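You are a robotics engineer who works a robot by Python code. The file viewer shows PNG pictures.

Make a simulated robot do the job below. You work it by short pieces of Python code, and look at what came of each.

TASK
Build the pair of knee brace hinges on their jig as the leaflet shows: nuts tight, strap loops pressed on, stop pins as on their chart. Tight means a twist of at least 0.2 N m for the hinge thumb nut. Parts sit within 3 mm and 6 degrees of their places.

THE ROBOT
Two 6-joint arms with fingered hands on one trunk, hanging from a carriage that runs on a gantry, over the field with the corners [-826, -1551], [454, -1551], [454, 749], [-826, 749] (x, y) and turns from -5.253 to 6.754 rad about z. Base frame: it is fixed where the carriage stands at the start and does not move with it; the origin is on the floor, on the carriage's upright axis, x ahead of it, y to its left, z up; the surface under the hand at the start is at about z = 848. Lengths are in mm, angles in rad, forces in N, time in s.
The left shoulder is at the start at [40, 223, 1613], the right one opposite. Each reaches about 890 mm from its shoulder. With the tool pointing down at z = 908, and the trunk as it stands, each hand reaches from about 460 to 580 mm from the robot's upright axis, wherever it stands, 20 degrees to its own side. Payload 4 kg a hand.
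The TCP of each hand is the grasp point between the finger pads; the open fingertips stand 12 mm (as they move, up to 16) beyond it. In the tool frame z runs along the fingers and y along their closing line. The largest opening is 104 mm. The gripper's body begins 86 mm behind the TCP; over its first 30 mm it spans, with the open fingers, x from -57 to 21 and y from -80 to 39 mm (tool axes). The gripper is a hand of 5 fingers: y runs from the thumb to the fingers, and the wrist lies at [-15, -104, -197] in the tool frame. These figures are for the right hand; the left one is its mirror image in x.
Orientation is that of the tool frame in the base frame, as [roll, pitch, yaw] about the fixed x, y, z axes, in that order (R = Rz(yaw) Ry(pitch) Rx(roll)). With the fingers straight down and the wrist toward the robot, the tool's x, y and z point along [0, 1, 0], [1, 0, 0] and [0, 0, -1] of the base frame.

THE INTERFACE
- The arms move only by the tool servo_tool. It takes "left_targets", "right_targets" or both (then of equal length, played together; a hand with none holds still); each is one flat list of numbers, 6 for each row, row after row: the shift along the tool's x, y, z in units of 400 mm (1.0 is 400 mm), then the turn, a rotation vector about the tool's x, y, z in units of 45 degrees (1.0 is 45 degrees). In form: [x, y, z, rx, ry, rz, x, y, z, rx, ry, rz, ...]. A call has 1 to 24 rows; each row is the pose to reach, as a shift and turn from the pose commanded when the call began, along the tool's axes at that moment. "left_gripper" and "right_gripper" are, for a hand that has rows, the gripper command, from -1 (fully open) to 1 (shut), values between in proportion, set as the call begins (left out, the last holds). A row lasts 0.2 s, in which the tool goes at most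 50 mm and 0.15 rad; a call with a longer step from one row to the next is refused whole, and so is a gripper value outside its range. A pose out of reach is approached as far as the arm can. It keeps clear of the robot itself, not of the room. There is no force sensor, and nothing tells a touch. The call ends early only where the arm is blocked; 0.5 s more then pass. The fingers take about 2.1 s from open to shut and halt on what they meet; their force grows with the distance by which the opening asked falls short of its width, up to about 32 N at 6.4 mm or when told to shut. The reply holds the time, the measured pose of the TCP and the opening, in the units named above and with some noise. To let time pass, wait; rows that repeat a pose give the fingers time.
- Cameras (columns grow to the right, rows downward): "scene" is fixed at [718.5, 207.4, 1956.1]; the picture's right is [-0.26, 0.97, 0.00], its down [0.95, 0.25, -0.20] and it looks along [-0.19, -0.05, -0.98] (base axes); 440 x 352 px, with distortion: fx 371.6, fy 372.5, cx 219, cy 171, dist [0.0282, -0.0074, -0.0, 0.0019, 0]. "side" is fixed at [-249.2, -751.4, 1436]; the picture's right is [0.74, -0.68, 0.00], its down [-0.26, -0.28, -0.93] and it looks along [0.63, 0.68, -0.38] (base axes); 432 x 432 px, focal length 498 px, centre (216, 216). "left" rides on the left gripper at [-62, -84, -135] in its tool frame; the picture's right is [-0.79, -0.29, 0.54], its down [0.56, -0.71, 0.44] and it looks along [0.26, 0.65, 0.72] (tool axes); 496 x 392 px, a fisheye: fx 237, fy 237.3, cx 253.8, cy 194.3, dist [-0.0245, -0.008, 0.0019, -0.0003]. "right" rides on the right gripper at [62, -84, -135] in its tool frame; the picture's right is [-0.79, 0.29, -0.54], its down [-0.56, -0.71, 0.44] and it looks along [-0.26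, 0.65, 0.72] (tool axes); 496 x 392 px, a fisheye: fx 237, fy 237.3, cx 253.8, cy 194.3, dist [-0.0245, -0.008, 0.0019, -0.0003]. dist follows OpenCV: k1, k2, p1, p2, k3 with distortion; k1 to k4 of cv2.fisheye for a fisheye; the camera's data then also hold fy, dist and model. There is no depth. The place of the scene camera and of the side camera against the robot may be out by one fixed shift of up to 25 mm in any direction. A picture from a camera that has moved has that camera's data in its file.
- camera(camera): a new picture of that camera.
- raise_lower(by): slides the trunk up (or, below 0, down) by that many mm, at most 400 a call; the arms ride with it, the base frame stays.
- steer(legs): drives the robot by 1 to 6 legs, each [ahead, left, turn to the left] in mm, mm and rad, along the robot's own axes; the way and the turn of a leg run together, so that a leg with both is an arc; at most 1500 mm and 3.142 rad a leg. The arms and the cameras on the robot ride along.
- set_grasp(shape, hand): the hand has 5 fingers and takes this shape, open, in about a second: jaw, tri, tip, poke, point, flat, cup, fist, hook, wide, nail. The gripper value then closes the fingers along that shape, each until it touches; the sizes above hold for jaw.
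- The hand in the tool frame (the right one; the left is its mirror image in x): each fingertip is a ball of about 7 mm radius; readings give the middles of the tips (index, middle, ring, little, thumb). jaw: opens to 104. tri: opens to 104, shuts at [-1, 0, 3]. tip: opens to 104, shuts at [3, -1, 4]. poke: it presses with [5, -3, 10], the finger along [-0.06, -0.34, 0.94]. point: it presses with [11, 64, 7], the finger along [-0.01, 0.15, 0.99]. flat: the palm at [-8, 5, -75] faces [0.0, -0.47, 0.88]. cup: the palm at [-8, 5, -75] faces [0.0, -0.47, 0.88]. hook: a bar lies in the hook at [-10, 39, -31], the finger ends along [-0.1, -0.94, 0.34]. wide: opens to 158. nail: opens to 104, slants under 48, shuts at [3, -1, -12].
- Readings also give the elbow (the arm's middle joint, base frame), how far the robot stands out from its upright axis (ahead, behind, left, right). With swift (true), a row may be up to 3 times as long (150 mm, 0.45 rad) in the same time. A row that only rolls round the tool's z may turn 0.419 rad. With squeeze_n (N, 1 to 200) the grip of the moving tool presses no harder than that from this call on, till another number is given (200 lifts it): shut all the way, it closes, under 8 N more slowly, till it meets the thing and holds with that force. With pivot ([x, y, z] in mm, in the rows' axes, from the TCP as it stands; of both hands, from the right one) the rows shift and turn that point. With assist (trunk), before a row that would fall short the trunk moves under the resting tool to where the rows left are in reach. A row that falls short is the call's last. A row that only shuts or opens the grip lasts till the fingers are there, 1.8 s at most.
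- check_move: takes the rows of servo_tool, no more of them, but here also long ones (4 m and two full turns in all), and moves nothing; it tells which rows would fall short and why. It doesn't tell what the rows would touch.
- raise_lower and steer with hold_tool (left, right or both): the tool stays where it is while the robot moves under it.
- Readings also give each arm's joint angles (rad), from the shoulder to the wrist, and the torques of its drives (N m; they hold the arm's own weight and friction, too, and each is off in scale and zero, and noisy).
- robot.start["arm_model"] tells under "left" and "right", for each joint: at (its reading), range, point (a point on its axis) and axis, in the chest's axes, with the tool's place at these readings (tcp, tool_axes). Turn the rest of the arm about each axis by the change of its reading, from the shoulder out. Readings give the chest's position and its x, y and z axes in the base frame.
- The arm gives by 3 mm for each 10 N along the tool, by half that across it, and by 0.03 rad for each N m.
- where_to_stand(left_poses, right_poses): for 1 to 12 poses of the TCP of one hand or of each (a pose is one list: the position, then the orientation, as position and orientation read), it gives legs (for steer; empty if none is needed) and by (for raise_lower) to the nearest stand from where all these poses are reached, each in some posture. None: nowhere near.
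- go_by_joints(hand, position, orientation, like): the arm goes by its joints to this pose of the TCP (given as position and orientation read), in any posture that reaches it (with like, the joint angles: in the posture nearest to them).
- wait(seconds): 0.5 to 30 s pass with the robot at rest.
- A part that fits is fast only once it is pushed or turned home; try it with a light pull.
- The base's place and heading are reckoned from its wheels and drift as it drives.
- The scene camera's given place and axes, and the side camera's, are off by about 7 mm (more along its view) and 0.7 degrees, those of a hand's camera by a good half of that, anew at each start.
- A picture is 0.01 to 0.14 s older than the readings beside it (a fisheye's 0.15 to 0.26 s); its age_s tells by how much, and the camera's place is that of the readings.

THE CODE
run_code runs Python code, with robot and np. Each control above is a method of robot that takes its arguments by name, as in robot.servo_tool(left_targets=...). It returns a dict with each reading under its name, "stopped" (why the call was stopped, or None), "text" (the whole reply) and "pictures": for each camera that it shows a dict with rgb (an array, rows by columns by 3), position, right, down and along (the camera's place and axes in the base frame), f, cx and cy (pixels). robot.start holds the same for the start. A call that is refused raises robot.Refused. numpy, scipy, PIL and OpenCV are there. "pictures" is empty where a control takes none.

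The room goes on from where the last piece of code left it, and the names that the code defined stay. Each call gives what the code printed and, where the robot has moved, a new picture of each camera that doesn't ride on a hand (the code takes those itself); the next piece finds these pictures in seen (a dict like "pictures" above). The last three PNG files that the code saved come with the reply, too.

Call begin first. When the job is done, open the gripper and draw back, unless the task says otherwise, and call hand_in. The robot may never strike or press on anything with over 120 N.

Request:
begin()

```text
The code runs in /workdir/runs/start0.
time: 0.0
left_position: [317.8, 366.9, 1166.0]
left_orientation: [-3.141, -0.001, 1.57]
left_width: 103.5
left_shape: jaw
left_fingertips: [[-11.1, 58.3, 2.8], [10.4, 58.5, 4.3], [30.8, 59.0, -0.5], [55.5, 55.6, -18.0], [0.2, -58.9, 2.1]]
left_joint angles: [-0.661, 0.714, 0.0, 2.299, 0.213, -0.939, 0.571]
left_joint torques: [1.29, 7.23, -0.17, 8.73, -1.52, 0.57, -0.09]
left_elbow: [-96.8, 447.3, 1387.9]
right_position: [619.2, 72.2, 1047.6]
right_orientation: [3.142, -0.002, 1.57]
right_width: 103.9
right_shape: jaw
right_fingertips: [[11.1, 58.4, 3.5], [-10.9, 59.6, 4.0], [-31.0, 58.9, -0.2], [-55.2, 54.7, -18.4], [0.0, -58.5, 1.6]]
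right_joint angles: [0.754, -0.365, 0.0, 0.415, 2.499, 0.634, -2.559]
right_joint torques: [17.28, -6.31, -0.98, 6.29, 0.41, -0.79, 0.14]
right_elbow: [281.3, -100.8, 1399.8]
trunk travel left (down, up): [-786.0, 14.0]
robot x, y, heading: [2.9, 4.0, -0.001]
stands out: [694.0, 169.0, 528.0, 295.0]
chest position: [1.0, 0.0, 1612.3]
chest axes: [[1.0, 0.0, 0.0], [0.0, 1.0, 0.0], [0.0, 0.0, 1.0]]
at 0 s; pictures: scene, side
```

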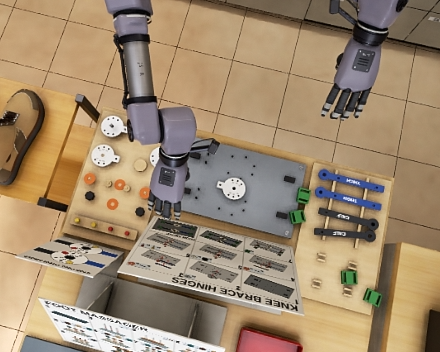

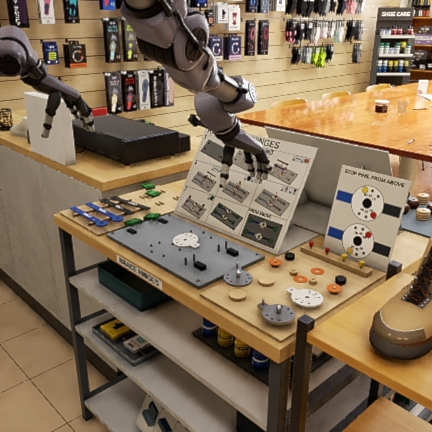

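```python
import numpy as np, cv2, json
from PIL import Image
print(robot.start.keys())
print(robot.start['arm_model'])
def save(img,name,s=2):
    im=Image.fromarray(img)
    im=im.resize((int(im.width*s),int(im.height*s)),Image.LANCZOS); im.save(name)
r=robot.camera(camera='right'); print(r['text']); p=r['pictures']['right']; print({k:v for k,v in p.items() if k!='rgb'})
save(p['rgb'],'right.png')
l=robot.camera(camera='left'); save(l['pictures']['left']['rgb'],'left.png')
save(robot.start['pictures']['scene']['rgb'],'scene.png',3)
print({k:v for k,v in robot.start['pictures']['scene'].items() if k!='rgb'})
print({k:v for k,v in robot.start['pictures']['side'].items() if k!='rgb'})
```

```text
dict_keys(['stopped', 'text', 'time', 'left_position', 'left_orientation', 'left_width', 'left_shape', 'left_fingertips', 'left_joint angles', 'left_joint torques', 'left_elbow', 'right_position', 'right_orientation', 'right_width', 'right_shape', 'right_fingertips', 'right_joint angles', 'right_joint torques', 'right_elbow', 'trunk travel left (down, up)', 'robot x, y, heading', 'stands out', 'chest position', 'chest axes', 'pictures', 'arm_model'])
{'left': {'at': [-0.662, 0.71454, 0.0, 2.29877, 0.21258, -0.93951, 0.57055], 'range': [[-1.15192, 2.96706], [-0.40143, 2.56563], [0.0, 0.0], [0.03491, 2.51327], [-2.86234, 2.86234], [-2.00713, 2.00713], [-3.00197, 3.00197]], 'point': [[40.0, 152.3, 0.0], [40.0, 223.0, 0.0], [-7.9, 290.6, -61.5], [-95.9, 448.5, -223.6], [-1.8, 420.2, -255.7], [213.8, 381.3, -248.4], [246.9, 381.3, -292.4]], 'axis': [[0.0, -1.0, 0.0], [0.7888, 0.0, -0.6147], [0.0, 0.0, 0.0], [-0.4028, -0.7554, -0.5169], [-0.8978, 0.436, 0.0625], [-0.4313, -0.8416, -0.325], [-0.6018, 0.0, 0.7987]], 'slides': [False, False, False, False, False, False, False], 'tcp': [318.2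, 366.3, -445.7], 'tool_axes': [[0.0, 1.0, 0.0], [1.0, 0.0, 0.0], [0.0, 0.0, -1.0]]}, 'right': {'at': [0.75485, -0.36495, 0.0, 0.41556, 2.49949, 0.63408, -2.55778], 'range': [[-1.15192, 2.96706], [-0.40143, 2.56563], [0.0, 0.0], [0.03491, 2.51327], [-2.86234, 2.86234], [-2.00713, 2.00713], [-3.00197, 3.00197]], 'point': [[40.0, -152.4, 0.0], [40.0, -223.0, 0.0], [106.1, -186.1, -70.2], [282.3, -100.2, -213.4], [356.9, -63.6, -274.9], [514.1, 57.2, -368.3], [547.2, 57.2, -412.2]], 'axis': [[0.0, -1.0, 0.0], [-0.7284, 0.0, -0.6852], [0.0, 0.0, 0.0], [0.2445, -0.9342, -0.2599], [0.8796, 0.3265, -0.3459], [-0.4402, 0.8344, -0.3318], [0.6018, -0.0001, -0.7986]], 'slides': [False, False, False, False, False, False, False], 'tcp': [618.6, 72.2, -565.5], 'tool_axes': [[0.0, 1.0, -0.0001], [1.0, 0.0, 0.0], [0.0, -0.0001, -1.0]]}}
taken
{'position': array([ 534.9,  134.6, 1182.8]), 'right': array([ 0.2897, -0.7879,  0.5433]), 'down': array([-0.7058, -0.5593, -0.4349]), 'along': array([ 0.6465, -0.2574, -0.7182]), 'f': 237.0, 'cx': 253.8, 'cy': 194.3, 'fy': 237.3, 'dist': array([-0.0245, -0.008 ,  0.0019, -0.0003]), 'model': 'fisheye', 'age_s': 0.205}
{'position': array([ 718.5,  207.4, 1956.1]), 'right': array([-0.2556,  0.9668,  0.    ]), 'down': array([ 0.947 ,  0.2504, -0.2011]), 'along': array([-0.1944, -0.0514, -0.9796]), 'f': 371.6, 'cx': 219.0, 'cy': 171.0, 'fy': 372.5, 'dist': array([ 0.0282, -0.0074, -0.    ,  0.0019,  0.    ]), 'model': 'radial', 'age_s': 0.079}
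{'position': array([-249.2, -751.4, 1436. ]), 'right': array([ 0.7358, -0.6772,  0.    ]), 'down': array([-0.255 , -0.2771, -0.9264]), 'along': array([ 0.6273,  0.6816, -0.3766]), 'f': 498.2, 'cx': 216.0, 'cy': 216.0, 'age_s': 0.076}
at 0 s; pictures: right.png, left.png, scene.png
```

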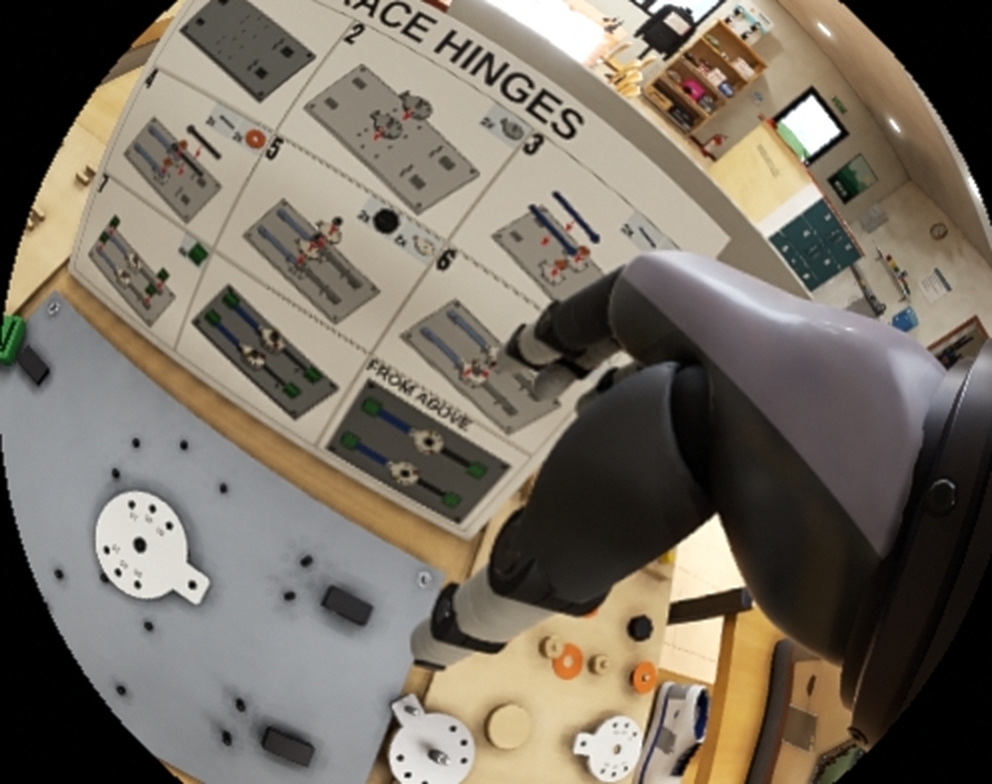

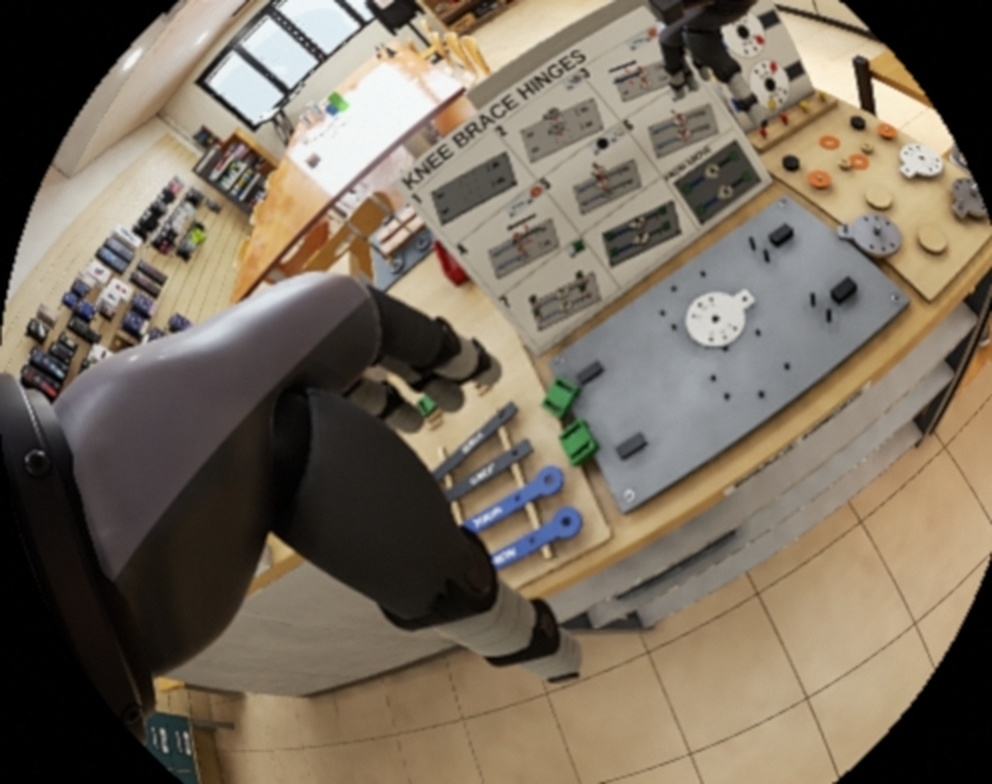

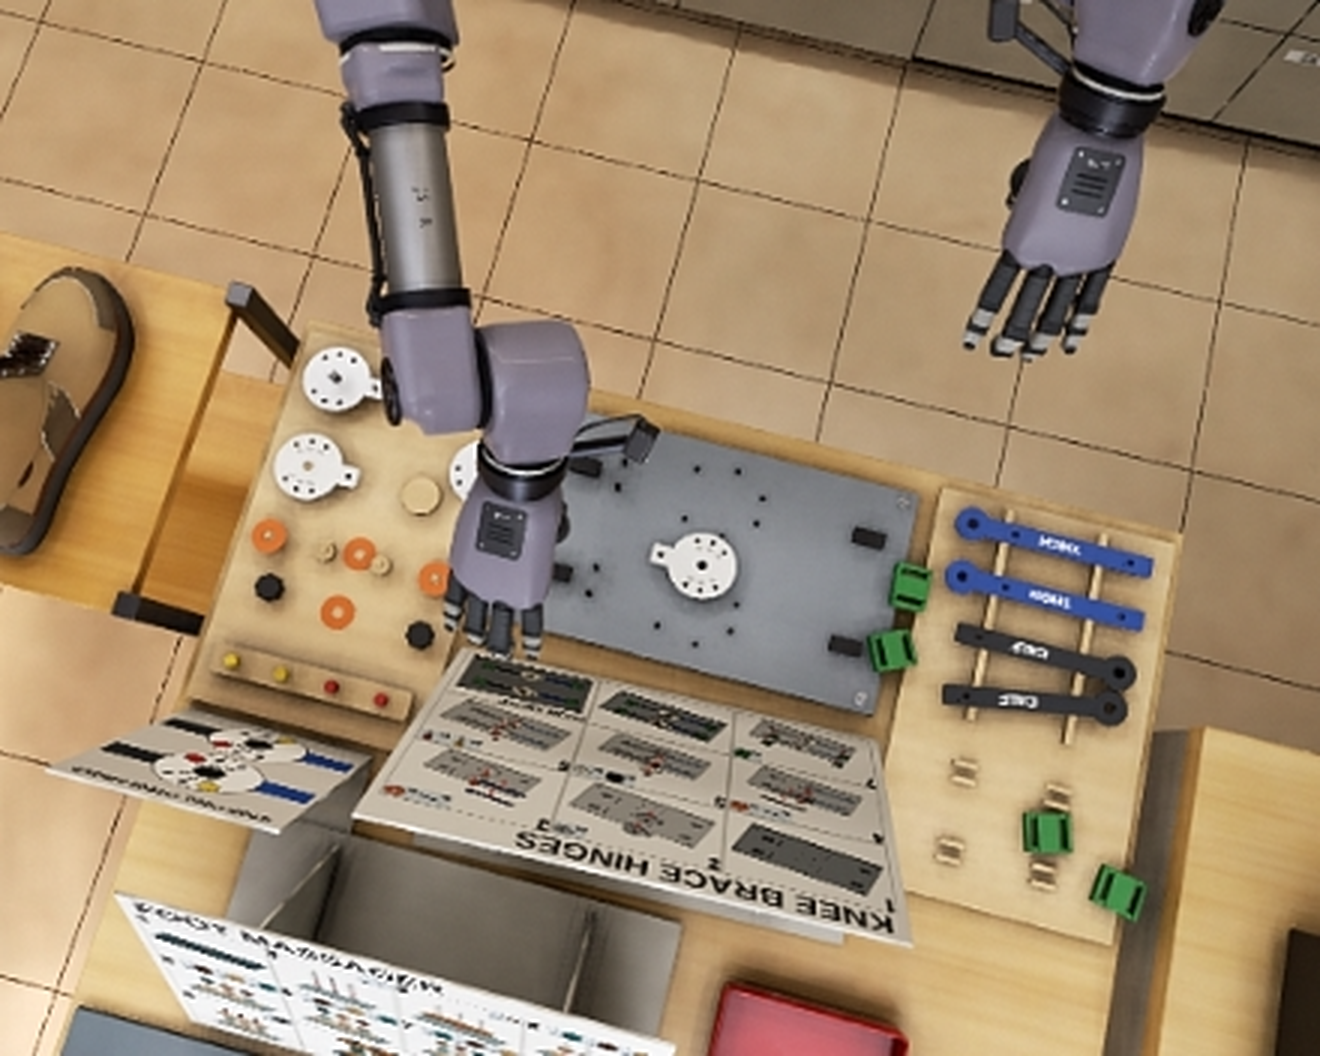

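```python
src = r'''
import numpy as np, cv2, time
from PIL import Image, ImageDraw
from scipy.spatial.transform import Rotation as Rot
np.set_printoptions(precision=2,suppress=True,linewidth=160)
def save(img,name,s=2):
    im=Image.fromarray(np.ascontiguousarray(img))
    if s!=1: im=im.resize((int(im.width*s),int(im.height*s)),Image.LANCZOS)
    im.save(name)
def camR(p): return np.array([p['right'],p['down'],p['along']],float)
def proj(p,P):
    P=np.asarray(P,float); sh=P.shape[:-1]
    X=(P.reshape(-1,3)-np.asarray(p['position']))@camR(p).T
    fx=p['f']; fy=p.get('fy',fx); m=p.get('model')
    if m=='fisheye':
        r=np.hypot(X[:,0],X[:,1])+1e-12; th=np.arctan2(r,X[:,2]); k=p['dist']
        td=th*(1+k[0]*th**2+k[1]*th**4+k[2]*th**6+k[3]*th**8)
        td=np.where(th>1.7,10,td)
        u=td*X[:,0]/r; v=td*X[:,1]/r
    else:
        x=X[:,0]/X[:,2]; y=X[:,1]/X[:,2]
        if m=='radial':
            k1,k2,p1,p2,k3=p['dist']; r2=x*x+y*y; c=1+k1*r2+k2*r2**2+k3*r2**3
            u=x*c+2*p1*x*y+p2*(r2+2*x*x); v=y*c+p1*(r2+2*y*y)+2*p2*x*y
        else: u,v=x,y
    return np.stack([u*fx+p['cx'],v*fy+p['cy']],-1).reshape(sh+(2,))
def ray(p,uv):
    uv=np.asarray(uv,float); fx=p['f']; fy=p.get('fy',fx); m=p.get('model')
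    u=(uv[...,0]-p['cx'])/fx; v=(uv[...,1]-p['cy'])/fy
    if m=='fisheye':
        td=np.hypot(u,v)+1e-12; th=td.copy() if hasattr(td,'copy') else td; k=p['dist']
        for i in range(20): th=td/(1+k[0]*th**2+k[1]*th**4+k[2]*th**6+k[3]*th**8)
        d=np.stack([np.sin(th)*u/td,np.sin(th)*v/td,np.cos(th)],-1)
    else:
        x,y=u,v
        if m=='radial':
            k1,k2,p1,p2,k3=p['dist']
            for i in range(20):
                r2=x*x+y*y; c=1+k1*r2+k2*r2**2+k3*r2**3
                x=(u-2*p1*x*y-p2*(r2+2*x*x))/c; y=(v-p1*(r2+2*y*y)-2*p2*x*y)/c
        d=np.stack([x,y,np.ones_like(x)],-1); d/=np.linalg.norm(d,axis=-1,keepdims=True)
    return d@camR(p)
def onz(p,uv,z):
    d=ray(p,uv); o=np.asarray(p['position']); t=(z-o[2])/d[...,2]
    return o+d*np.asarray(t)[...,None]
def tri(obs):
    A=np.zeros((3,3)); b=np.zeros(3)
    for p,uv in obs:
        d=ray(p,uv); M=np.eye(3)-np.outer(d,d); A+=M; b+=M@p['position']
    X=np.linalg.solve(A,b)
    return X,[float(np.round(np.linalg.norm(proj(p,X)-uv),2)) for p,uv in obs]
def planeview(p,O,ex,ey,w,h,s):
    # O centre; ex to picture right, ey to picture down; w,h in mm; s px/mm
    a=(np.arange(int(w*s))-(int(w*s)-1)/2)/s; b=(np.arange(int(h*s))-(int(h*s)-1)/2)/s
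    P=np.asarray(O,float)+a[None,:,None]*np.asarray(ex,float)+b[:,None,None]*np.asarray(ey,float)
    uv=proj(p,P).astype(np.float32)
    return cv2.remap(p['rgb'],uv[...,0],uv[...,1],cv2.INTER_CUBIC)
def top(p,c,z,w,h,s,grid=None):
    # picture up = +x, picture right = -y
    im=planeview(p,[c[0],c[1],z],[0,-1,0],[-1,0,0],w,h,s)
    if grid:
        H,W=im.shape[:2]
        for x in np.arange(np.ceil((c[0]-h/2)/grid)*grid,c[0]+h/2,grid):
            v=int(round((H-1)/2-(x-c[0])*s)); cv2.line(im,(0,v),(10,v),(255,0,255),1); cv2.putText(im,'%d'%x,(11,v+4),0,0.4,(255,0,255),1)
            for y in np.arange(np.ceil((c[1]-w/2)/grid)*grid,c[1]+w/2,grid):
                u=int(round((W-1)/2-(y-c[1])*s)); cv2.drawMarker(im,(u,v),(255,0,255),cv2.MARKER_CROSS,5,1)
        for y in np.arange(np.ceil((c[1]-w/2)/grid)*grid,c[1]+w/2,grid):
            u=int(round((W-1)/2-(y-c[1])*s)); cv2.line(im,(u,0),(u,10),(255,0,255),1); cv2.putText(im,'%d'%y,(u-12,22),0,0.4,(255,0,255),1)
    return im
def lookat(p,T,fov,n=900,up=(0,0,1),asp=1.0):
    o=np.asarray(p['position']); d=np.asarray(T,float)-o; L=np.linalg.norm(d); d/=L
    ex=np.cross(d,up); ex/=np.linalg.norm(ex); ey=np.cross(d,ex)
    return planeview(p,T,ex,ey,fov,fov*asp,n/fov)
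'''
open('/workdir/lib0.py','w').write(src); exec(src)
sc=robot.start['pictures']['scene']; sd=robot.start['pictures']['side']; pl=l['pictures']['left']; pr=p
save(top(sc,[600,200],850,900,600,1.4,50),'a.png',1)
save(sd['rgb'][110:380,40:432],'b.png',3)
# leaflet corners
print(tri([(sc,np.array([912,945])/3),(pl,np.array([398,183])/2)]))
print(tri([(sc,np.array([355,818])/3),(sd,[318,148])]))
print(tri([(sc,np.array([702,565])/3),(pl,np.array([715,318])/2),(pr,np.array([139,545])/2)]))
print(tri([(sc,np.array([860,699])/3),(pl,np.array([560,361])/2),(pr,np.array([54,308])/2)]))
print(tri([(pl,np.array([785,203])/2),(pr,np.array([424,579])/2)]))
print(tri([(pl,np.array([773,184])/2),(pr,np.array([468,540])/2)]))
print(tri([(pl,np.array([535,358])/2),(pr,np.array([68,272])/2)]))
```

```text
(array([ 809.27,  415.25, 1100.32]), [2.87, 2.39])
(array([ 824.12,   10.24, 1107.62]), [2.18, 1.74])
(array([538.96, 205.62, 861.73]), [0.66, 0.79, 1.12])
(array([626.09, 387.54, 853.92]), [0.51, 0.56, 1.02])
(array([628.35,  16.18, 849.8 ]), [1.16, 2.2])
(array([681.77, -10.02, 835.94]), [0.61, 1.1])
(array([659.37, 414.34, 847.6 ]), [0.53, 0.85])
at 0 s; pictures: a.png, b.png
```

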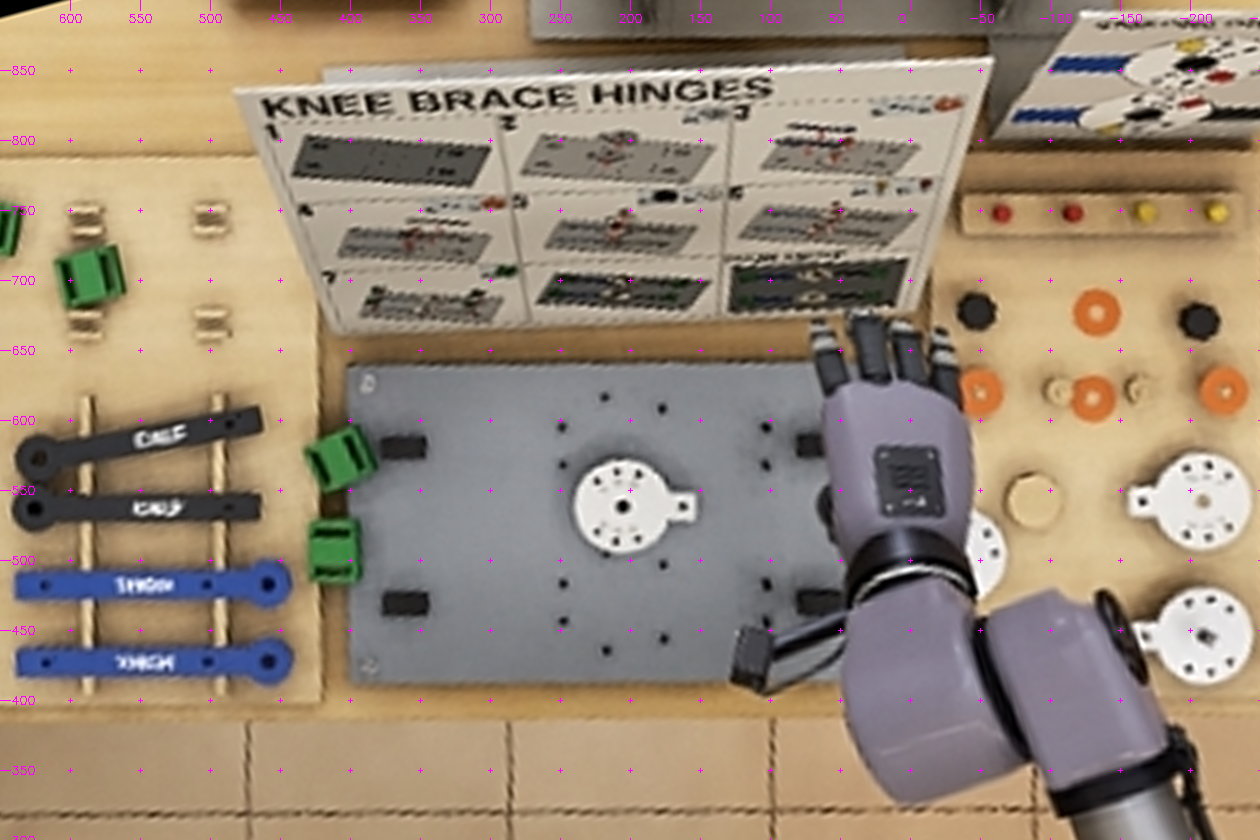

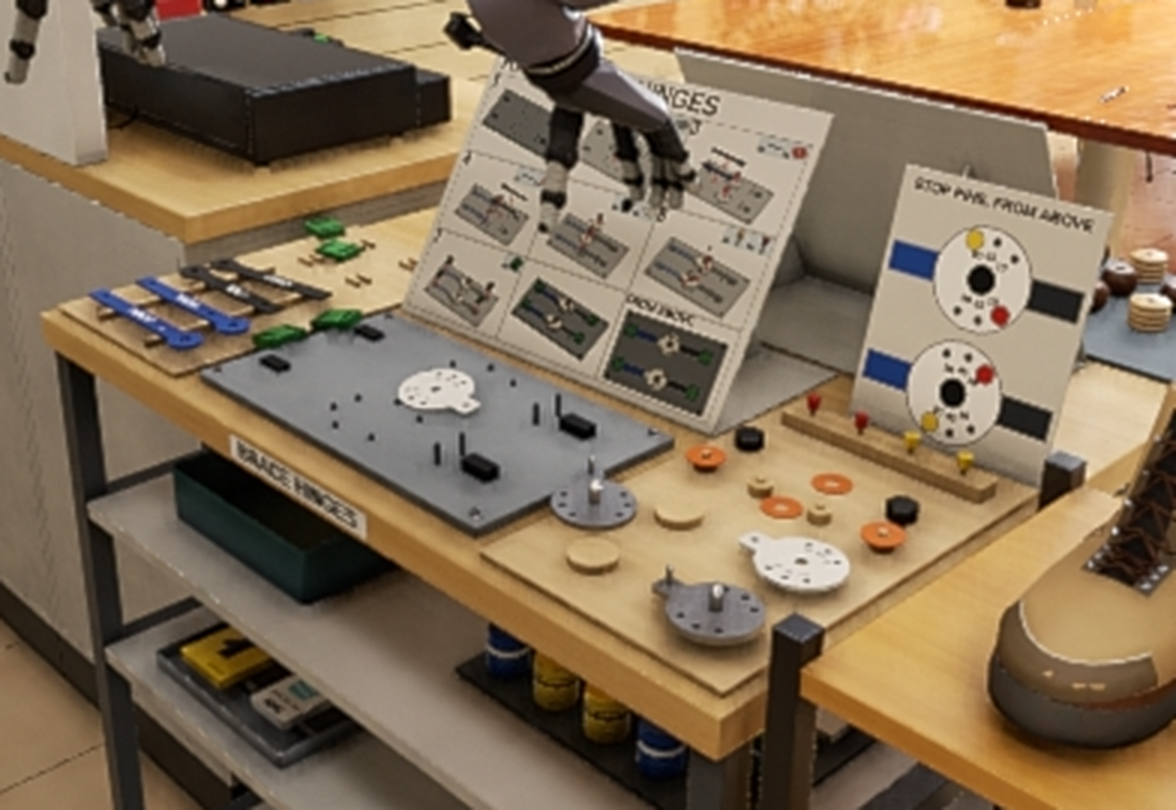

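```python
src = r'''
from scipy.optimize import least_squares
AM=robot.start['arm_model']
def fk(h,q,full=False):
    m=AM[h]; R=np.eye(3); t=np.zeros(3); pts=[]
    for i in range(7):
        pt=np.array(m['point'][i]); pts.append(R@pt+t)
        if i==2: continue
        ax=np.array(m['axis'][i]); ax=ax/np.linalg.norm(ax)
        Ri=Rot.from_rotvec(ax*(q[i]-m['at'][i])).as_matrix()
        t=t+R@(pt-Ri@pt); R=R@Ri
    P=R@np.array(m['tcp'])+t; RR=R@np.array(m['tool_axes']).T
    return (P,RR,np.array(pts)) if full else (P,RR)
def Rz(a): return Rot.from_rotvec([0,0,a]).as_matrix()
def RV(v): return Rot.from_rotvec(v).as_matrix()
def rv(R): return Rot.from_matrix(R).as_rotvec()
D=np.pi/180
R0=np.array([[0,1,0],[1,0,0],[0,0,-1.]]).T
def Rd(yaw=0,tx=0,ty=0):
    # fingers down, turned by yaw (deg) about base z; then tilted about own x, y (deg)
    return Rz(yaw*D)@R0@RV([tx*D,0,0])@RV([0,ty*D,0])
def eul(R): return Rot.from_matrix(R).as_euler('xyz')
def Rof(e): return Rot.from_euler('xyz',e).as_matrix()
ST={'r':robot.start}
def upd(r):
    if 'right_position' in r: ST['r']=r
    return r
def pose(h,r=None):
    r=r or ST['r']; return np.array(r[h+'_position'],float),Rof(r[h+'_orientation'])
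def joints(h): return np.array(ST['r'][h+'_joint angles'])
def chest(): return np.array(ST['r']['chest position'],float),np.array(ST['r']['chest axes'],float).T
def ik(h,P,R,q0=None,ch=None):
    c,C=ch or chest(); Pc=C.T@(np.asarray(P)-c); Rc=C.T@R
    q0=np.array(joints(h) if q0 is None else q0,float); idx=[0,1,3,4,5,6]
    rg=np.array(AM[h]['range'])[idx]
    def f(x):
        q=np.zeros(7); q[idx]=x; p,r=fk(h,q); return np.r_[p-Pc,300*rv(r@Rc.T)]
    s=least_squares(f,np.clip(q0[idx],rg[:,0]+1e-3,rg[:,1]-1e-3),bounds=(rg[:,0],rg[:,1]),max_nfev=60)
    q=np.zeros(7); q[idx]=s.x
    return q,float(np.linalg.norm(s.fun)),float(min((s.x-rg[:,0]).min(),(rg[:,1]-s.x).min()))
CMD={}
def sync(h=None):
    for k in ([h] if h else ['left','right']): CMD[k]=pose(k)
def rows_for(h,wps):
    P0,Rr=CMD[h]; out=[]
    for P,R in wps: out+=list(Rr.T@(np.asarray(P)-P0)/400)+list(rv(Rr.T@R)/(np.pi/4))
    return [float(v) for v in out]
def interp(A,B,step=35,rstep=0.12,nmin=1):
    dv=rv(A[1].T@B[1]); n=max(nmin,int(np.ceil(np.linalg.norm(B[0]-A[0])/step)),int(np.ceil(np.linalg.norm(dv)/rstep)))
    return [(A[0]+(B[0]-A[0])*i/n,A[1]@RV(dv*i/n)) for i in range(1,n+1)]
def play(h,wps,grip=None,sq=None,verbose=True,**kw):
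    r=None
    for i in range(0,len(wps),24):
        w=wps[i:i+24]; a={h+'_targets':rows_for(h,w)}; a.update(kw)
        if grip is not None: a[h+'_gripper']=float(grip)
        if sq is not None: a['squeeze_n']=sq
        r=upd(robot.servo_tool(**a)); CMD[h]=(np.array(w[-1][0],float),w[-1][1])
        if r['stopped']:
            print('STOPPED',r['stopped']); print(r['text'][:600]); sync(h); raise RuntimeError('stopped: '+str(r['stopped']))
    if verbose: rep(h)
    return r
def rep(h):
    P,R=pose(h); print(h,'at',P,'dev',P-CMD[h][0],'rotdev(deg)',rv(R@CMD[h][1].T)/D,'w',ST['r'][h+'_width'],'t',ST['r']['time'])
def mv(h,P=None,R=None,step=35,rstep=0.12,grip=None,sq=None,hold=0,verbose=True,**kw):
    A=CMD[h]; B=(np.array(A[0] if P is None else P,float),A[1] if R is None else R)
    return play(h,interp(A,B,step,rstep)+[B]*hold,grip,sq,verbose,**kw)
def rel(h,d,**kw): return mv(h,CMD[h][0]+np.array(d,float),**kw)
def cam(h):
    p=robot.camera(camera=h)['pictures'][h]; return p
def pathok(h,B,A=None,q=None,ch=None,pr=True):
    A=A or CMD[h]; q=joints(h) if q is None else q; mm=9; me=0; mj=0
    for P,R in interp(A,B,40,0.15):
        q2,e,m=ik(h,P,R,q,ch); mj=max(mj,np.abs(q2-q).max()); q=q2; mm=min(mm,m); me=max(me,e)
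    if pr: print('path',h,'err %.1f margin %.2f jump %.2f'%(me,mm,mj),q)
    return me<1 and mm>0.03,q
'''
open('/workdir/lib1.py','w').write(src); exec(src)
sync()
for h in ['left','right']:
    c,C=chest(); P,R=fk(h,joints(h)); print(P+c,pose(h)[0])
import inspect
print([a for a in dir(robot) if not a.startswith('_')])
for cz in [1612,1500,1400,1300]:
  for yaw in [-90,-45,0,45,90,135]:
    s=''
    q=np.array([0.3,0.4,0,1.5,2.5,0.6,-2.5])
    for x in [300,400,500,600,700]:
        q1,e,m=ik('right',[x,-150,860],Rd(yaw),joints('right'),(np.array([0,0,cz]),np.eye(3)))
        s+=' | %d e%.0f m%.2f'%(x,e,m)
        if x==500: qq=q1
    print(cz,yaw,s,qq)
```

```text
[ 319.68  365.99 1166.91] [ 317.8  366.9 1166. ]
[ 618.92   72.13 1046.1 ] [ 619.2   72.2 1047.6]
['Refused', 'start']
1612 -90  | 300 e0 m0.15 | 400 e10 m0.19 | 500 e59 m0.23 | 600 e116 m0.26 | 700 e178 m0.28 [ 0.58 -0.17  0.    0.33  2.28  1.08 -1.01]
1612 -45  | 300 e56 m0.00 | 400 e0 m0.23 | 500 e16 m0.25 | 600 e73 m0.29 | 700 e137 m0.28 [ 0.51 -0.15  0.    0.34  2.06  0.67 -1.49]
1612 0  | 300 e19 m0.00 | 400 e19 m0.00 | 500 e2 m0.05 | 600 e60 m0.01 | 700 e126 m0.00 [ 0.58 -0.01  0.    0.09  2.59  0.02 -2.59]
1612 45  | 300 e66 m0.00 | 400 e27 m0.00 | 500 e16 m0.27 | 600 e75 m0.26 | 700 e141 m0.25 [ 0.54 -0.05  0.    0.31  0.87 -0.51 -1.47]
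1612 90  | 300 e34 m0.00 | 400 e5 m0.28 | 500 e58 m0.27 | 600 e118 m0.26 | 700 e182 m0.26 [ 0.61 -0.04  0.    0.3   0.73 -0.95 -1.99]
1612 135  | 300 e4 m0.00 | 400 e41 m0.22 | 500 e97 m0.22 | 600 e157 m0.22 | 700 e222 m0.22 [ 0.67 -0.1   0.    0.26  0.39 -1.22 -2.46]
1500 -90  | 300 e0 m0.04 | 400 e0 m0.11 | 500 e0 m0.18 | 600 e50 m0.23 | 700 e117 m0.26 [ 0.5  -0.22  0.    0.73  2.29  1.41 -1.24]
1500 -45  | 300 e146 m0.00 | 400 e0 m0.18 | 500 e0 m0.22 | 600 e0 m0.26 | 700 e68 m0.27 [ 0.16 -0.18  0.    1.23  2.41  1.02 -2.09]
1500 0  | 300 e37 m0.00 | 400 e38 m0.00 | 500 e37 m0.00 | 600 e30 m0.00 | 700 e55 m0.00 [ 0.1  -0.08  0.    1.25  2.86  0.69 -2.97]
1500 45  | 300 e161 m0.00 | 400 e115 m0.00 | 500 e58 m0.00 | 600 e2 m0.25 | 700 e73 m0.24 [ 0.81 -0.02  0.    0.03  0.91 -0.62 -1.49]
1500 90  | 300 e116 m0.00 | 400 e65 m0.00 | 500 e6 m0.00 | 600 e53 m0.26 | 700 e122 m0.26 [ 0.87 -0.02  0.    0.03  0.75 -1.05 -1.99]
1500 135  | 300 e79 m0.00 | 400 e24 m0.00 | 500 e33 m0.23 | 600 e98 m0.22 | 700 e167 m0.22 [ 0.8  -0.1   0.    0.26  0.4  -1.45 -2.4 ]
1400 -90  | 300 e28 m0.00 | 400 e0 m0.00 | 500 e0 m0.12 | 600 e3 m0.20 | 700 e73 m0.24 [ 0.33 -0.29  0.    1.31  2.22  1.68 -1.56]
1400 -45  | 300 e0 m0.00 | 400 e0 m0.09 | 500 e0 m0.17 | 600 e0 m0.23 | 700 e17 m0.27 [ 0.09 -0.23  0.    1.63  2.46  1.26 -2.33]
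1400 0  | 300 e58 m0.00 | 400 e55 m0.00 | 500 e49 m0.00 | 600 e45 m0.00 | 700 e25 m0.00 [ 0.04 -0.11  0.    1.63  2.86  1.01 -3.  ]
1400 45  | 300 e235 m0.00 | 400 e181 m0.00 | 500 e216 m0.00 | 600 e185 m0.00 | 700 e177 m0.00 [ 0.76 -0.12  0.    0.03  2.39  0.07 -3.  ]
1400 90  | 300 e181 m0.00 | 400 e123 m0.00 | 500 e58 m0.00 | 600 e5 m0.27 | 700 e78 m0.26 [ 1.01 -0.01  0.    0.03  0.72 -1.26 -1.88]
1400 135  | 300 e139 m0.00 | 400 e77 m0.00 | 500 e11 m0.00 | 600 e55 m0.23 | 700 e127 m0.23 [ 1.03 -0.1   0.    0.03  0.44 -1.54 -2.38]
1300 -90  | 300 e58 m0.00 | 400 e31 m0.00 | 500 e0 m0.03 | 600 e0 m0.15 | 700 e39 m0.22 [ 0.33 -0.37  0.    1.63  2.09  1.86 -1.82]
1300 -45  | 300 e25 m0.00 | 400 e7 m0.00 | 500 e0 m0.10 | 600 e0 m0.20 | 700 e0 m0.26 [ 0.11 -0.3   0.    1.9   2.43  1.48 -2.53]
1300 0  | 300 e83 m0.00 | 400 e77 m0.00 | 500 e66 m0.00 | 600 e55 m0.00 | 700 e49 m0.00 [ 0.08 -0.14  0.    1.89  2.86  1.3  -3.  ]
1300 45  | 300 e371 m0.00 | 400 e322 m0.00 | 500 e273 m0.00 | 600 e230 m0.00 | 700 e203 m0.00 [ 0.99 -0.24  0.    0.03  2.53  0.59 -3.  ]
1300 90  | 300 e235 m0.00 | 400 e170 m0.00 | 500 e100 m0.00 | 600 e26 m0.00 | 700 e44 m0.26 [ 1.16 -0.01  0.    0.03  0.69 -1.46 -1.77]
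1300 135  | 300 e189 m0.00 | 400 e121 m0.00 | 500 e49 m0.00 | 600 e21 m0.24 | 700 e97 m0.23 [ 1.18 -0.1   0.    0.03  0.46 -1.74 -2.3 ]
at 0 s; pictures: none, as the robot has not moved
```

```python
qn={'right':np.array([0.2,0.2,0,1.4,-0.3,-0.8,0.5]),'left':np.array([0.2,0.2,0,1.4,-0.3,-0.8,0.5])}
for h,sg in [('right',-1),('left',1)]:
 for cz in [1500,1400,1300]:
  for yaw in [-135,-90,-45,0,45,90,135]:
    if h=='left' and cz!=1400: continue
    s=''
    for x in [300,400,500,600]:
        q1,e,m=ik(h,[x,sg*200,860],Rd(yaw),qn[h],(np.array([0,0,cz]),np.eye(3)))
        s+=' | %d e%.0f m%.2f'%(x,e,m)
        if x==500: qq=q1
    print(h,cz,yaw,s,qq)
```

```text
right 1500 -135  | 300 e0 m0.06 | 400 e0 m0.12 | 500 e30 m0.05 | 600 e94 m0.05 [ 0.78 -0.24  0.    0.09 -0.5  -1.42  2.78]
right 1500 -90  | 300 e0 m0.01 | 400 e0 m0.07 | 500 e0 m0.13 | 600 e49 m0.00 [ 0.49 -0.27  0.    0.46 -0.94 -1.27  2.15]
right 1500 -45  | 300 e0 m0.06 | 400 e0 m0.11 | 500 e0 m0.16 | 600 e0 m0.05 [ 0.17 -0.24  0.    0.95 -0.96 -0.86  1.33]
right 1500 0  | 300 e0 m0.19 | 400 e0 m0.22 | 500 e0 m0.25 | 600 e0 m0.29 [ 0.09 -0.15  0.    1.21 -0.2  -0.66  0.08]
right 1500 45  | 300 e0 m0.43 | 400 e0 m0.42 | 500 e0 m0.42 | 600 e4 m0.27 [ 0.21  0.02  0.    1.19  0.55 -0.99 -1.  ]
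right 1500 90  | 300 e0 m0.49 | 400 e0 m0.47 | 500 e0 m0.46 | 600 e55 m0.27 [ 0.57  0.05  0.    0.66  0.72 -1.32 -1.82]
right 1500 135  | 300 e0 m0.12 | 400 e0 m0.24 | 500 e33 m0.23 | 600 e99 m0.23 [ 0.8  -0.03  0.    0.27  0.43 -1.48 -2.46]
right 1400 -135  | 300 e10 m0.00 | 400 e0 m0.04 | 500 e0 m0.13 | 600 e51 m0.06 [ 0.65 -0.27  0.    0.6  -0.56 -1.83  2.59]
right 1400 -90  | 300 e43 m0.00 | 400 e11 m0.00 | 500 e0 m0.06 | 600 e0 m0.00 [ 0.34 -0.34  0.    1.02 -0.96 -1.53  1.82]
right 1400 -45  | 300 e31 m0.00 | 400 e7 m0.00 | 500 e0 m0.07 | 600 e0 m0.15 [ 0.11 -0.33  0.    1.37 -0.86 -1.09  1.  ]
right 1400 0  | 300 e0 m0.07 | 400 e0 m0.14 | 500 e0 m0.21 | 600 e0 m0.26 [ 0.05 -0.19  0.    1.6  -0.19 -1.   -0.01]
right 1400 45  | 300 e0 m0.38 | 400 e0 m0.42 | 500 e0 m0.42 | 600 e0 m0.41 [ 0.15  0.01  0.    1.58  0.48 -1.28 -0.82]
right 1400 90  | 300 e0 m0.31 | 400 e0 m0.28 | 500 e0 m0.35 | 600 e9 m0.27 [ 0.4   0.07  0.    1.26  0.71 -1.66 -1.53]
right 1400 135  | 300 e47 m0.00 | 400 e29 m0.00 | 500 e0 m0.13 | 600 e56 m0.23 [ 0.7  -0.03  0.    0.73  0.45 -1.88 -2.29]
right 1300 -135  | 300 e59 m0.00 | 400 e47 m0.00 | 500 e33 m0.00 | 600 e17 m0.06 [ 0.62 -0.31  0.    0.88 -0.67 -2.01  2.44]
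right 1300 -90  | 300 e72 m0.00 | 400 e40 m0.00 | 500 e1 m0.00 | 600 e0 m0.09 [ 0.35 -0.4   0.    1.31 -1.03 -1.72  1.58]
right 1300 -45  | 300 e64 m0.00 | 400 e39 m0.00 | 500 e5 m0.00 | 600 e0 m0.10 [ 0.15 -0.4   0.    1.64 -0.84 -1.32  0.76]
right 1300 0  | 300 e12 m0.00 | 400 e0 m0.04 | 500 e0 m0.15 | 600 e0 m0.22 [ 0.1  -0.25  0.    1.87 -0.22 -1.31 -0.08]
right 1300 45  | 300 e0 m0.08 | 400 e0 m0.34 | 500 e0 m0.42 | 600 e0 m0.41 [ 0.19  0.02  0.    1.85  0.46 -1.55 -0.68]
right 1300 90  | 300 e0 m0.13 | 400 e0 m0.07 | 500 e0 m0.11 | 600 e0 m0.29 [ 0.41  0.09  0.    1.57  0.78 -1.9  -1.31]
right 1300 135  | 300 e76 m0.00 | 400 e102 m0.00 | 500 e46 m0.00 | 600 e22 m0.21 [ 0.87 -0.03  0.    0.66  0.48 -2.01 -2.22]
left 1400 -135  | 300 e47 m0.00 | 400 e29 m0.00 | 500 e0 m0.13 | 600 e56 m0.23 [ 0.7  -0.03  0.    0.73  0.45 -1.88 -2.29]
left 1400 -90  | 300 e0 m0.30 | 400 e0 m0.28 | 500 e0 m0.35 | 600 e9 m0.27 [ 0.4   0.07  0.    1.26  0.71 -1.66 -1.53]
left 1400 -45  | 300 e0 m0.38 | 400 e0 m0.42 | 500 e0 m0.42 | 600 e0 m0.41 [ 0.15  0.01  0.    1.58  0.48 -1.28 -0.82]
left 1400 0  | 300 e0 m0.07 | 400 e0 m0.14 | 500 e0 m0.21 | 600 e0 m0.26 [ 0.05 -0.19  0.    1.6  -0.19 -1.   -0.01]
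left 1400 45  | 300 e31 m0.00 | 400 e7 m0.00 | 500 e0 m0.07 | 600 e0 m0.15 [ 0.11 -0.33  0.    1.37 -0.86 -1.09  1.  ]
left 1400 90  | 300 e42 m0.00 | 400 e11 m0.00 | 500 e0 m0.06 | 600 e0 m0.00 [ 0.34 -0.34  0.    1.02 -0.96 -1.53  1.82]
left 1400 135  | 300 e10 m0.00 | 400 e0 m0.04 | 500 e0 m0.13 | 600 e50 m0.06 [ 0.65 -0.27  0.    0.6  -0.56 -1.83  2.59]
at 0 s; pictures: none, as the robot has not moved
```

```python
ok,q=pathok('right',(np.array([480,-60,1170.]),Rd(-35)))
if ok:
    mv('right',[480,-60,1170],Rd(-35))
    q,e,m=ik('right',[400,-260,1170],Rd(0),qn['right']); print(q,e,m)
    r=upd(robot.go_by_joints(hand='right',position=[400,-260,1170],orientation=list(eul(Rd(0))),like=list(q)))
    print(r['text']); sync()
```

```text
path right err 37.6 margin 0.00 jump 0.54 [ 0.06 -0.4   0.    1.88  2.5   1.36 -2.69]
at 0 s; pictures: none, as the robot has not moved
```

```python
for tgt,yaw in [([520,-200,1150],-35),([560,-150,1130],-25),([540,-260,1130],-40),([540,-260,1130],-25)]:
    ok,q=pathok('right',(np.array(tgt,float),Rd(yaw)))
    print(tgt,yaw,ok)
```

```text
path right err 0.0 margin 0.05 jump 0.47 [ 0.14 -0.04  0.    1.82  2.75  1.42 -2.59]
[520, -200, 1150] -35 True
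path right err 0.0 margin 0.05 jump 0.42 [ 0.23 -0.12  0.    1.62  2.75  1.26 -2.71]
[560, -150, 1130] -25 True
path right err 0.0 margin 0.01 jump 0.43 [ 0.21  0.11  0.    1.68  2.85  1.38 -2.46]
[540, -260, 1130] -40 False
path right err 31.5 margin 0.00 jump 0.43 [ 0.18  0.09  0.    1.69  2.86  1.29 -2.67]
[540, -260, 1130] -25 False
at 0 s; pictures: none, as the robot has not moved
```

```python
mv('right',[520,-200,1150],Rd(-35))
q,e,m=ik('right',[420,-260,1170],Rd(0),qn['right']); print(q,e,m)
r=upd(robot.go_by_joints(hand='right',position=[420,-260,1170],orientation=[float(v) for v in eul(Rd(0))],like=[float(v) for v in q]))
print(r['text']); sync()
```

```text
right at [ 618.9   71.5 1048.7] dev [  98.9  271.5 -101.3] rotdev(deg) [ 0.08 -0.12 34.95] w 103.9 t 0.6
[-0.14 -0.05  0.    2.14 -0.04 -1.35 -0.03] 4.507978918537358e-13 0.34955534634776264
time: 4.2
left_position: [317.8, 367.0, 1165.9]
left_orientation: [-3.141, -0.001, 1.57]
left_width: 103.5
left_shape: jaw
left_fingertips: [[-11.1, 58.3, 2.8], [10.4, 58.5, 4.3], [30.8, 59.0, -0.5], [55.5, 55.6, -18.0], [0.2, -58.9, 2.1]]
left_joint angles: [-0.661, 0.712, 0.0, 2.297, 0.213, -0.939, 0.567]
left_joint torques: [1.63, 6.6, -0.27, 8.86, -1.59, 0.51, -0.11]
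left_elbow: [-96.8, 447.3, 1387.9]
right_position: [419.8, -261.0, 1169.9]
right_orientation: [3.139, 0.001, 1.567]
right_width: 103.8
right_shape: jaw
right_fingertips: [[11.1, 58.4, 3.5], [-10.9, 59.6, 4.0], [-31.0, 58.9, -0.2], [-55.2, 54.7, -18.4], [0.0, -58.5, 1.6]]
right_joint angles: [-0.141, -0.052, 0.0, 2.135, -0.042, -1.344, -0.024]
right_joint torques: [6.6, 0.1, -1.61, 6.74, -1.14, 0.49, 0.19]
right_elbow: [21.3, -203.5, 1270.3]
trunk travel left (down, up): [-786.0, 14.0]
robot x, y, heading: [2.9, 4.0, -0.001]
stands out: [495.0, 169.0, 527.0, 323.0]
chest position: [1.0, 0.1, 1612.7]
chest axes: [[1.0, 0.0, 0.0], [0.0, 1.0, 0.0001], [0.0, -0.0001, 1.0]]
at 4 s; pictures: scene, side
```

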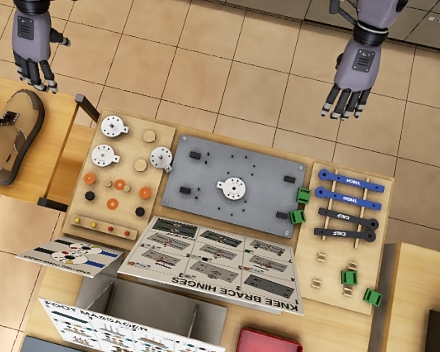

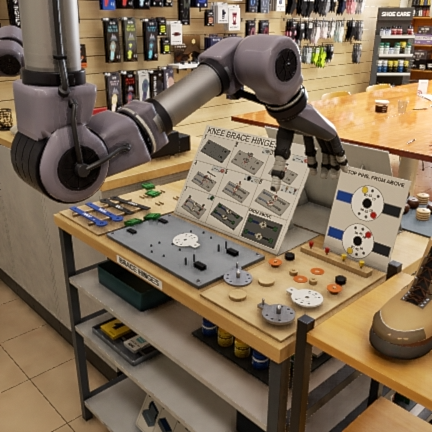

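```python
src = r'''
LAST={}
def play(h,wps,grip=None,sq=None,verbose=True,tol=6,**kw):
    r=None
    for i in range(0,len(wps),24):
        w=wps[i:i+24]; a={h+'_targets':rows_for(h,w)}; a.update(kw)
        if grip is not None: a[h+'_gripper']=float(grip)
        if sq is not None: a['squeeze_n']=sq
        r=upd(robot.servo_tool(**a)); LAST['r']=r; CMD[h]=(np.array(w[-1][0],float),w[-1][1])
        P,R=pose(h); dev=np.linalg.norm(P-CMD[h][0]); rd=np.linalg.norm(rv(R@CMD[h][1].T))
        extra=[ln for ln in r['text'].split('\n') if not ln.startswith(('time','left_','right_','trunk travel','robot x','stands out','chest'))]
        if extra and any(e.strip() for e in extra): print('TEXT:',extra)
        if r['stopped'] or dev>tol or rd>0.1:
            rep(h); sync(h); raise RuntimeError('stopped: '+str(r['stopped'])+' dev %.1f rd %.2f'%(dev,rd))
    if verbose: rep(h)
    return r
def gj(h,P,R,like=None):
    q,e,m=ik(h,P,R,qn[h] if like is None else like)
    assert e<2,(q,e)
    r=upd(robot.go_by_joints(hand=h,position=[float(v) for v in P],orientation=[float(v) for v in eul(R)],like=[float(v) for v in q]))
    if r['stopped']: print(r['text'])
    sync(h); print(h,pose(h)[0],joints(h))
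'''
open('/workdir/lib2.py','w').write(src); exec(src)
w=interp(CMD['right'],(np.array([420,-200,1170.]),Rd(0)))
print(robot.check_move(right_targets=rows_for('right',w))['text'])
r=mv('right',[420,-200,1170],Rd(0)); print(r['text'])
save(top(seen['scene'],[600,200],850,900,500,1.4,50),'a.png',1)
```

```text
right hand would fall short: row 2 (row 2: the arm would meet the robot's body; short by 26.0 mm and 0.0 rad; the last pose is in reach with the trunk moved by -100.0 mm; with assist the robot looks for a place from which the rows are in reach)
right fingertips at the last pose, as now bent (base frame): [[478.0, -188.0, 1167.0], [479.0, -209.0, 1166.0], [479.0, -230.0, 1170.0], [475.0, -254.0, 1188.0], [361.0, -199.0, 1168.0]]
TEXT: ["right hand out of reach, approached as far as the arm can: row 2 (row 2: the arm would meet the robot's body; short by 27.0 mm and 0.0 rad)", "right joints allow a turn about the tool's z of: [0.0, -1.745]"]
right at [ 422.  -225.9 1169.7] dev [  2.  -25.9  -0.3] rotdev(deg) [-0.11 -0.32 -0.05] w 103.8 t 5.0
Traceback (most recent call last):
  File "code8", line 28, in <module>
    r=mv('right',[420,-200,1170],Rd(0)); print(r['text'])
RuntimeError: stopped: None dev 26.0 rd 0.01
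at 5 s; pictures: scene, side
```

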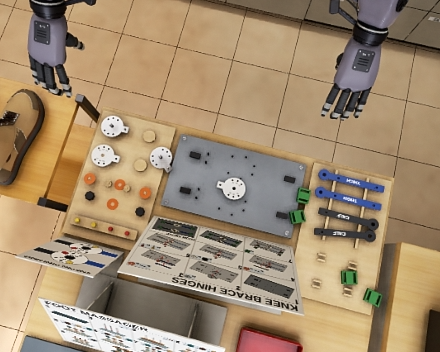

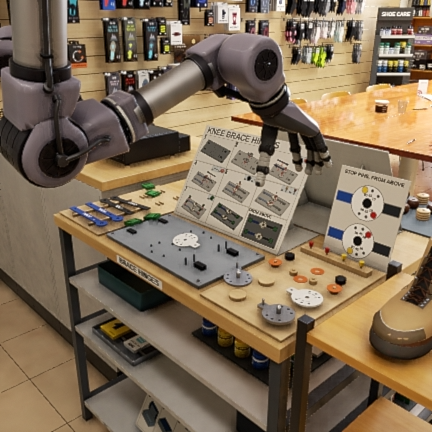

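```python
import time
sc=seen['scene']; sd=seen['side']
X,e=tri([(sc,np.array([1197,728])/3),(sd,[103,184])]); print('counter corner',X,e)
for uv in [(75,163),(62,165),(28,152),(127,165),(188,150),(0,150)]: print(uv,onz(sd,uv,X[2]))
print('floor cab',onz(sc,np.array([[640,0],[915,62],[1320,150]])/3,0))
print('post',tri([(sc,np.array([238,292])/3),(sd,[305.5,319])]),tri([(sc,np.array([127,603])/3),(sd,[394,264])]))
print('chart',tri([(sc,np.array([280,832])/3),(sd,[342.5,165])]),tri([(sc,np.array([47,770])/3),(sd,[411,181])]))
t0=time.time()
def chk(h,P,R):
    return robot.check_move(**{h+'_targets':rows_for(h,[(np.array(P,float),R)])})['text'].split('\n')[0]
for x,z in [(420,1170),(550,1170),(650,1170),(450,950),(550,1000),(600,1050)]:
    for y in [-200,-150,-100,0]:
        q,e,m=ik('right',[x,y,z],Rd(0),qn['right']); el=fk('right',q,True)[2][3]
        print(x,y,z,q[:4],'elbow',el,chk('right',[x,y,z],Rd(0))[:110])
print(time.time()-t0)
```

```text
counter corner [568.63 694.12 893.51] [3.43, 2.77]
(75, 163) [ 621.33 1009.9   893.51]
(62, 165) [ 570.9  1018.53  893.51]
(28, 152) [ 556.12 1297.18  893.51]
(127, 165) [755.73 848.42 893.51]
(188, 150) [1075.06  864.84  893.51]
(0, 150) [ 481.74 1410.9   893.51]
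floor cab [[-653.68 -190.88    0.  ]
 [-658.36  359.94    0.  ]
 [-666.09 1137.08    0.  ]]
post (array([ 399.66, -298.13,  919.08]), [2.38, 3.77]) (array([ 717.77, -296.35,  919.67]), [2.47, 2.9])
chart (array([ 853.27,  -50.8 , 1068.69]), [2.26, 1.87]) (array([ 855.49, -238.87, 1069.49]), [1.87, 1.67])
420 -200 1170 [-0.13 -0.33  0.    2.11] elbow [  28.49 -110.27 -326.33] right hand would fall short: row 1 (row 1: the arm would meet the robot's body; short by 26.0 mm and 0.0 rad; 
420 -150 1170 [-0.11 -0.4   0.    2.06] elbow [  35.08  -88.56 -318.17] right hand would fall short: row 1 (row 1: the arm would meet the robot's body; short by 76.0 mm and 0.0 rad; 
420 -100 1170 [-0.08 -0.4   0.    2.01] elbow [  44.35  -88.56 -318.17] right hand would fall short: row 1 (row 1: the arm would meet the robot's body; short by 126.0 mm and 0.0 rad;
420 0 1170 [-0.01 -0.4   0.    1.87] elbow [  66.26  -88.56 -317.12] right hand would fall short: row 1 (row 1: the arm would meet the robot's body; short by 226.0 mm and 0.0 rad;
550 -200 1170 [ 0.23 -0.21  0.    1.69] elbow [ 145.09 -150.93 -321.08] right hand would fall short: row 1 (row 1: the arm would meet the robot's body; short by 99.0 mm and 0.0 rad; 
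550 -150 1170 [ 0.23 -0.35  0.    1.65] elbow [ 142.16 -104.74 -308.07] right hand would fall short: row 1 (row 1: the arm would meet the robot's body; short by 147.0 mm and 0.0 rad;
550 -100 1170 [ 0.26 -0.4   0.    1.57] elbow [ 149.59  -88.56 -298.74] right hand would fall short: row 1 (row 1: the arm would meet the robot's body; short by 179.0 mm and 0.0 rad;
550 0 1170 [ 0.38 -0.4   0.    1.35] elbow [ 184.57  -88.56 -283.47] right hand would fall short: row 1 (row 1: the arm would meet the robot's body; short by 259.0 mm and 0.0 rad;
650 -200 1170 [ 0.52 -0.15  0.    1.26] elbow [ 234.   -171.16 -281.08] every row is in reach
650 -150 1170 [ 0.52 -0.25  0.    1.21] elbow [ 232.14 -136.8  -273.83] right hand would fall short: row 1 (row 1: the arm would meet the robot's body; short by 236.0 mm and 0.0 rad;
650 -100 1170 [ 0.53 -0.35  0.    1.15] elbow [ 230.87 -105.94 -263.05] right hand would fall short: row 1 (row 1: the arm would meet the robot's body; short by 259.0 mm and 0.0 rad;
650 0 1170 [ 0.69 -0.4   0.    0.81] elbow [ 265.56  -88.56 -224.45] right hand would fall short: row 1 (row 1: the arm would meet the robot's body; short by 321.0 mm and 0.0 rad;
450 -200 950 [-0.04 -0.15  0.    1.28] elbow [  58.21 -170.67 -340.97] every row is in reach
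450 -150 950 [-0.03 -0.25  0.    1.22] elbow [  60.39 -136.72 -333.87] right hand would fall short: row 1 (row 1: the arm would meet the robot's body; short by 230.0 mm and 0.0 rad;
450 -100 950 [-0.02 -0.34  0.    1.14] elbow [  64.7  -107.37 -324.57] right hand would fall short: row 1 (row 1: the arm would meet the robot's body; short by 253.0 mm and 0.0 rad;
450 0 950 [ 0.09 -0.4   0.    0.73] elbow [  99.03  -88.56 -312.68] right hand would fall short: row 1 (row 1: the arm would meet the robot's body; short by 316.0 mm and 0.0 rad;
550 -200 1000 [ 0.22 -0.14  0.    1.14] elbow [ 144.85 -174.77 -325.59] every row is in reach
550 -150 1000 [ 0.23 -0.23  0.    1.08] elbow [ 145.91 -143.08 -318.94] right hand would fall short: row 1 (row 1: the arm would meet the robot's body; short by 221.0 mm and 0.0 rad;
550 -100 1000 [ 0.25 -0.32  0.    1.  ] elbow [ 149.28 -115.01 -309.39] right hand would fall short: row 1 (row 1: the arm would meet the robot's body; short by 245.0 mm and 0.0 rad;
550 0 1000 [ 0.4  -0.4   0.    0.58] elbow [ 190.41  -88.56 -280.41] right hand would fall short: row 1 (row 1: the arm would meet the robot's body; short by 310.0 mm and 0.0 rad;
600 -200 1050 [ 0.35 -0.14  0.    1.12] elbow [ 186.64 -175.22 -309.1 ] every row is in reach
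600 -150 1050 [ 0.36 -0.23  0.    1.07] elbow [ 186.9  -143.62 -302.4 ] right hand would fall short: row 1 (row 1: the arm would meet the robot's body; short by 223.0 mm and 0.0 rad;
600 -100 1050 [ 0.38 -0.32  0.    0.99] elbow [ 189.17 -115.34 -292.38] right hand would fall short: row 1 (row 1: the arm would meet the robot's body; short by 246.0 mm and 0.0 rad;
600 0 1050 [ 0.54 -0.4   0.    0.58] elbow [ 229.49  -88.56 -255.63] right hand would fall short: row 1 (row 1: the arm would meet the robot's body; short by 311.0 mm and 0.0 rad;
9.917422771453857
at 5 s; pictures: scene, side
```

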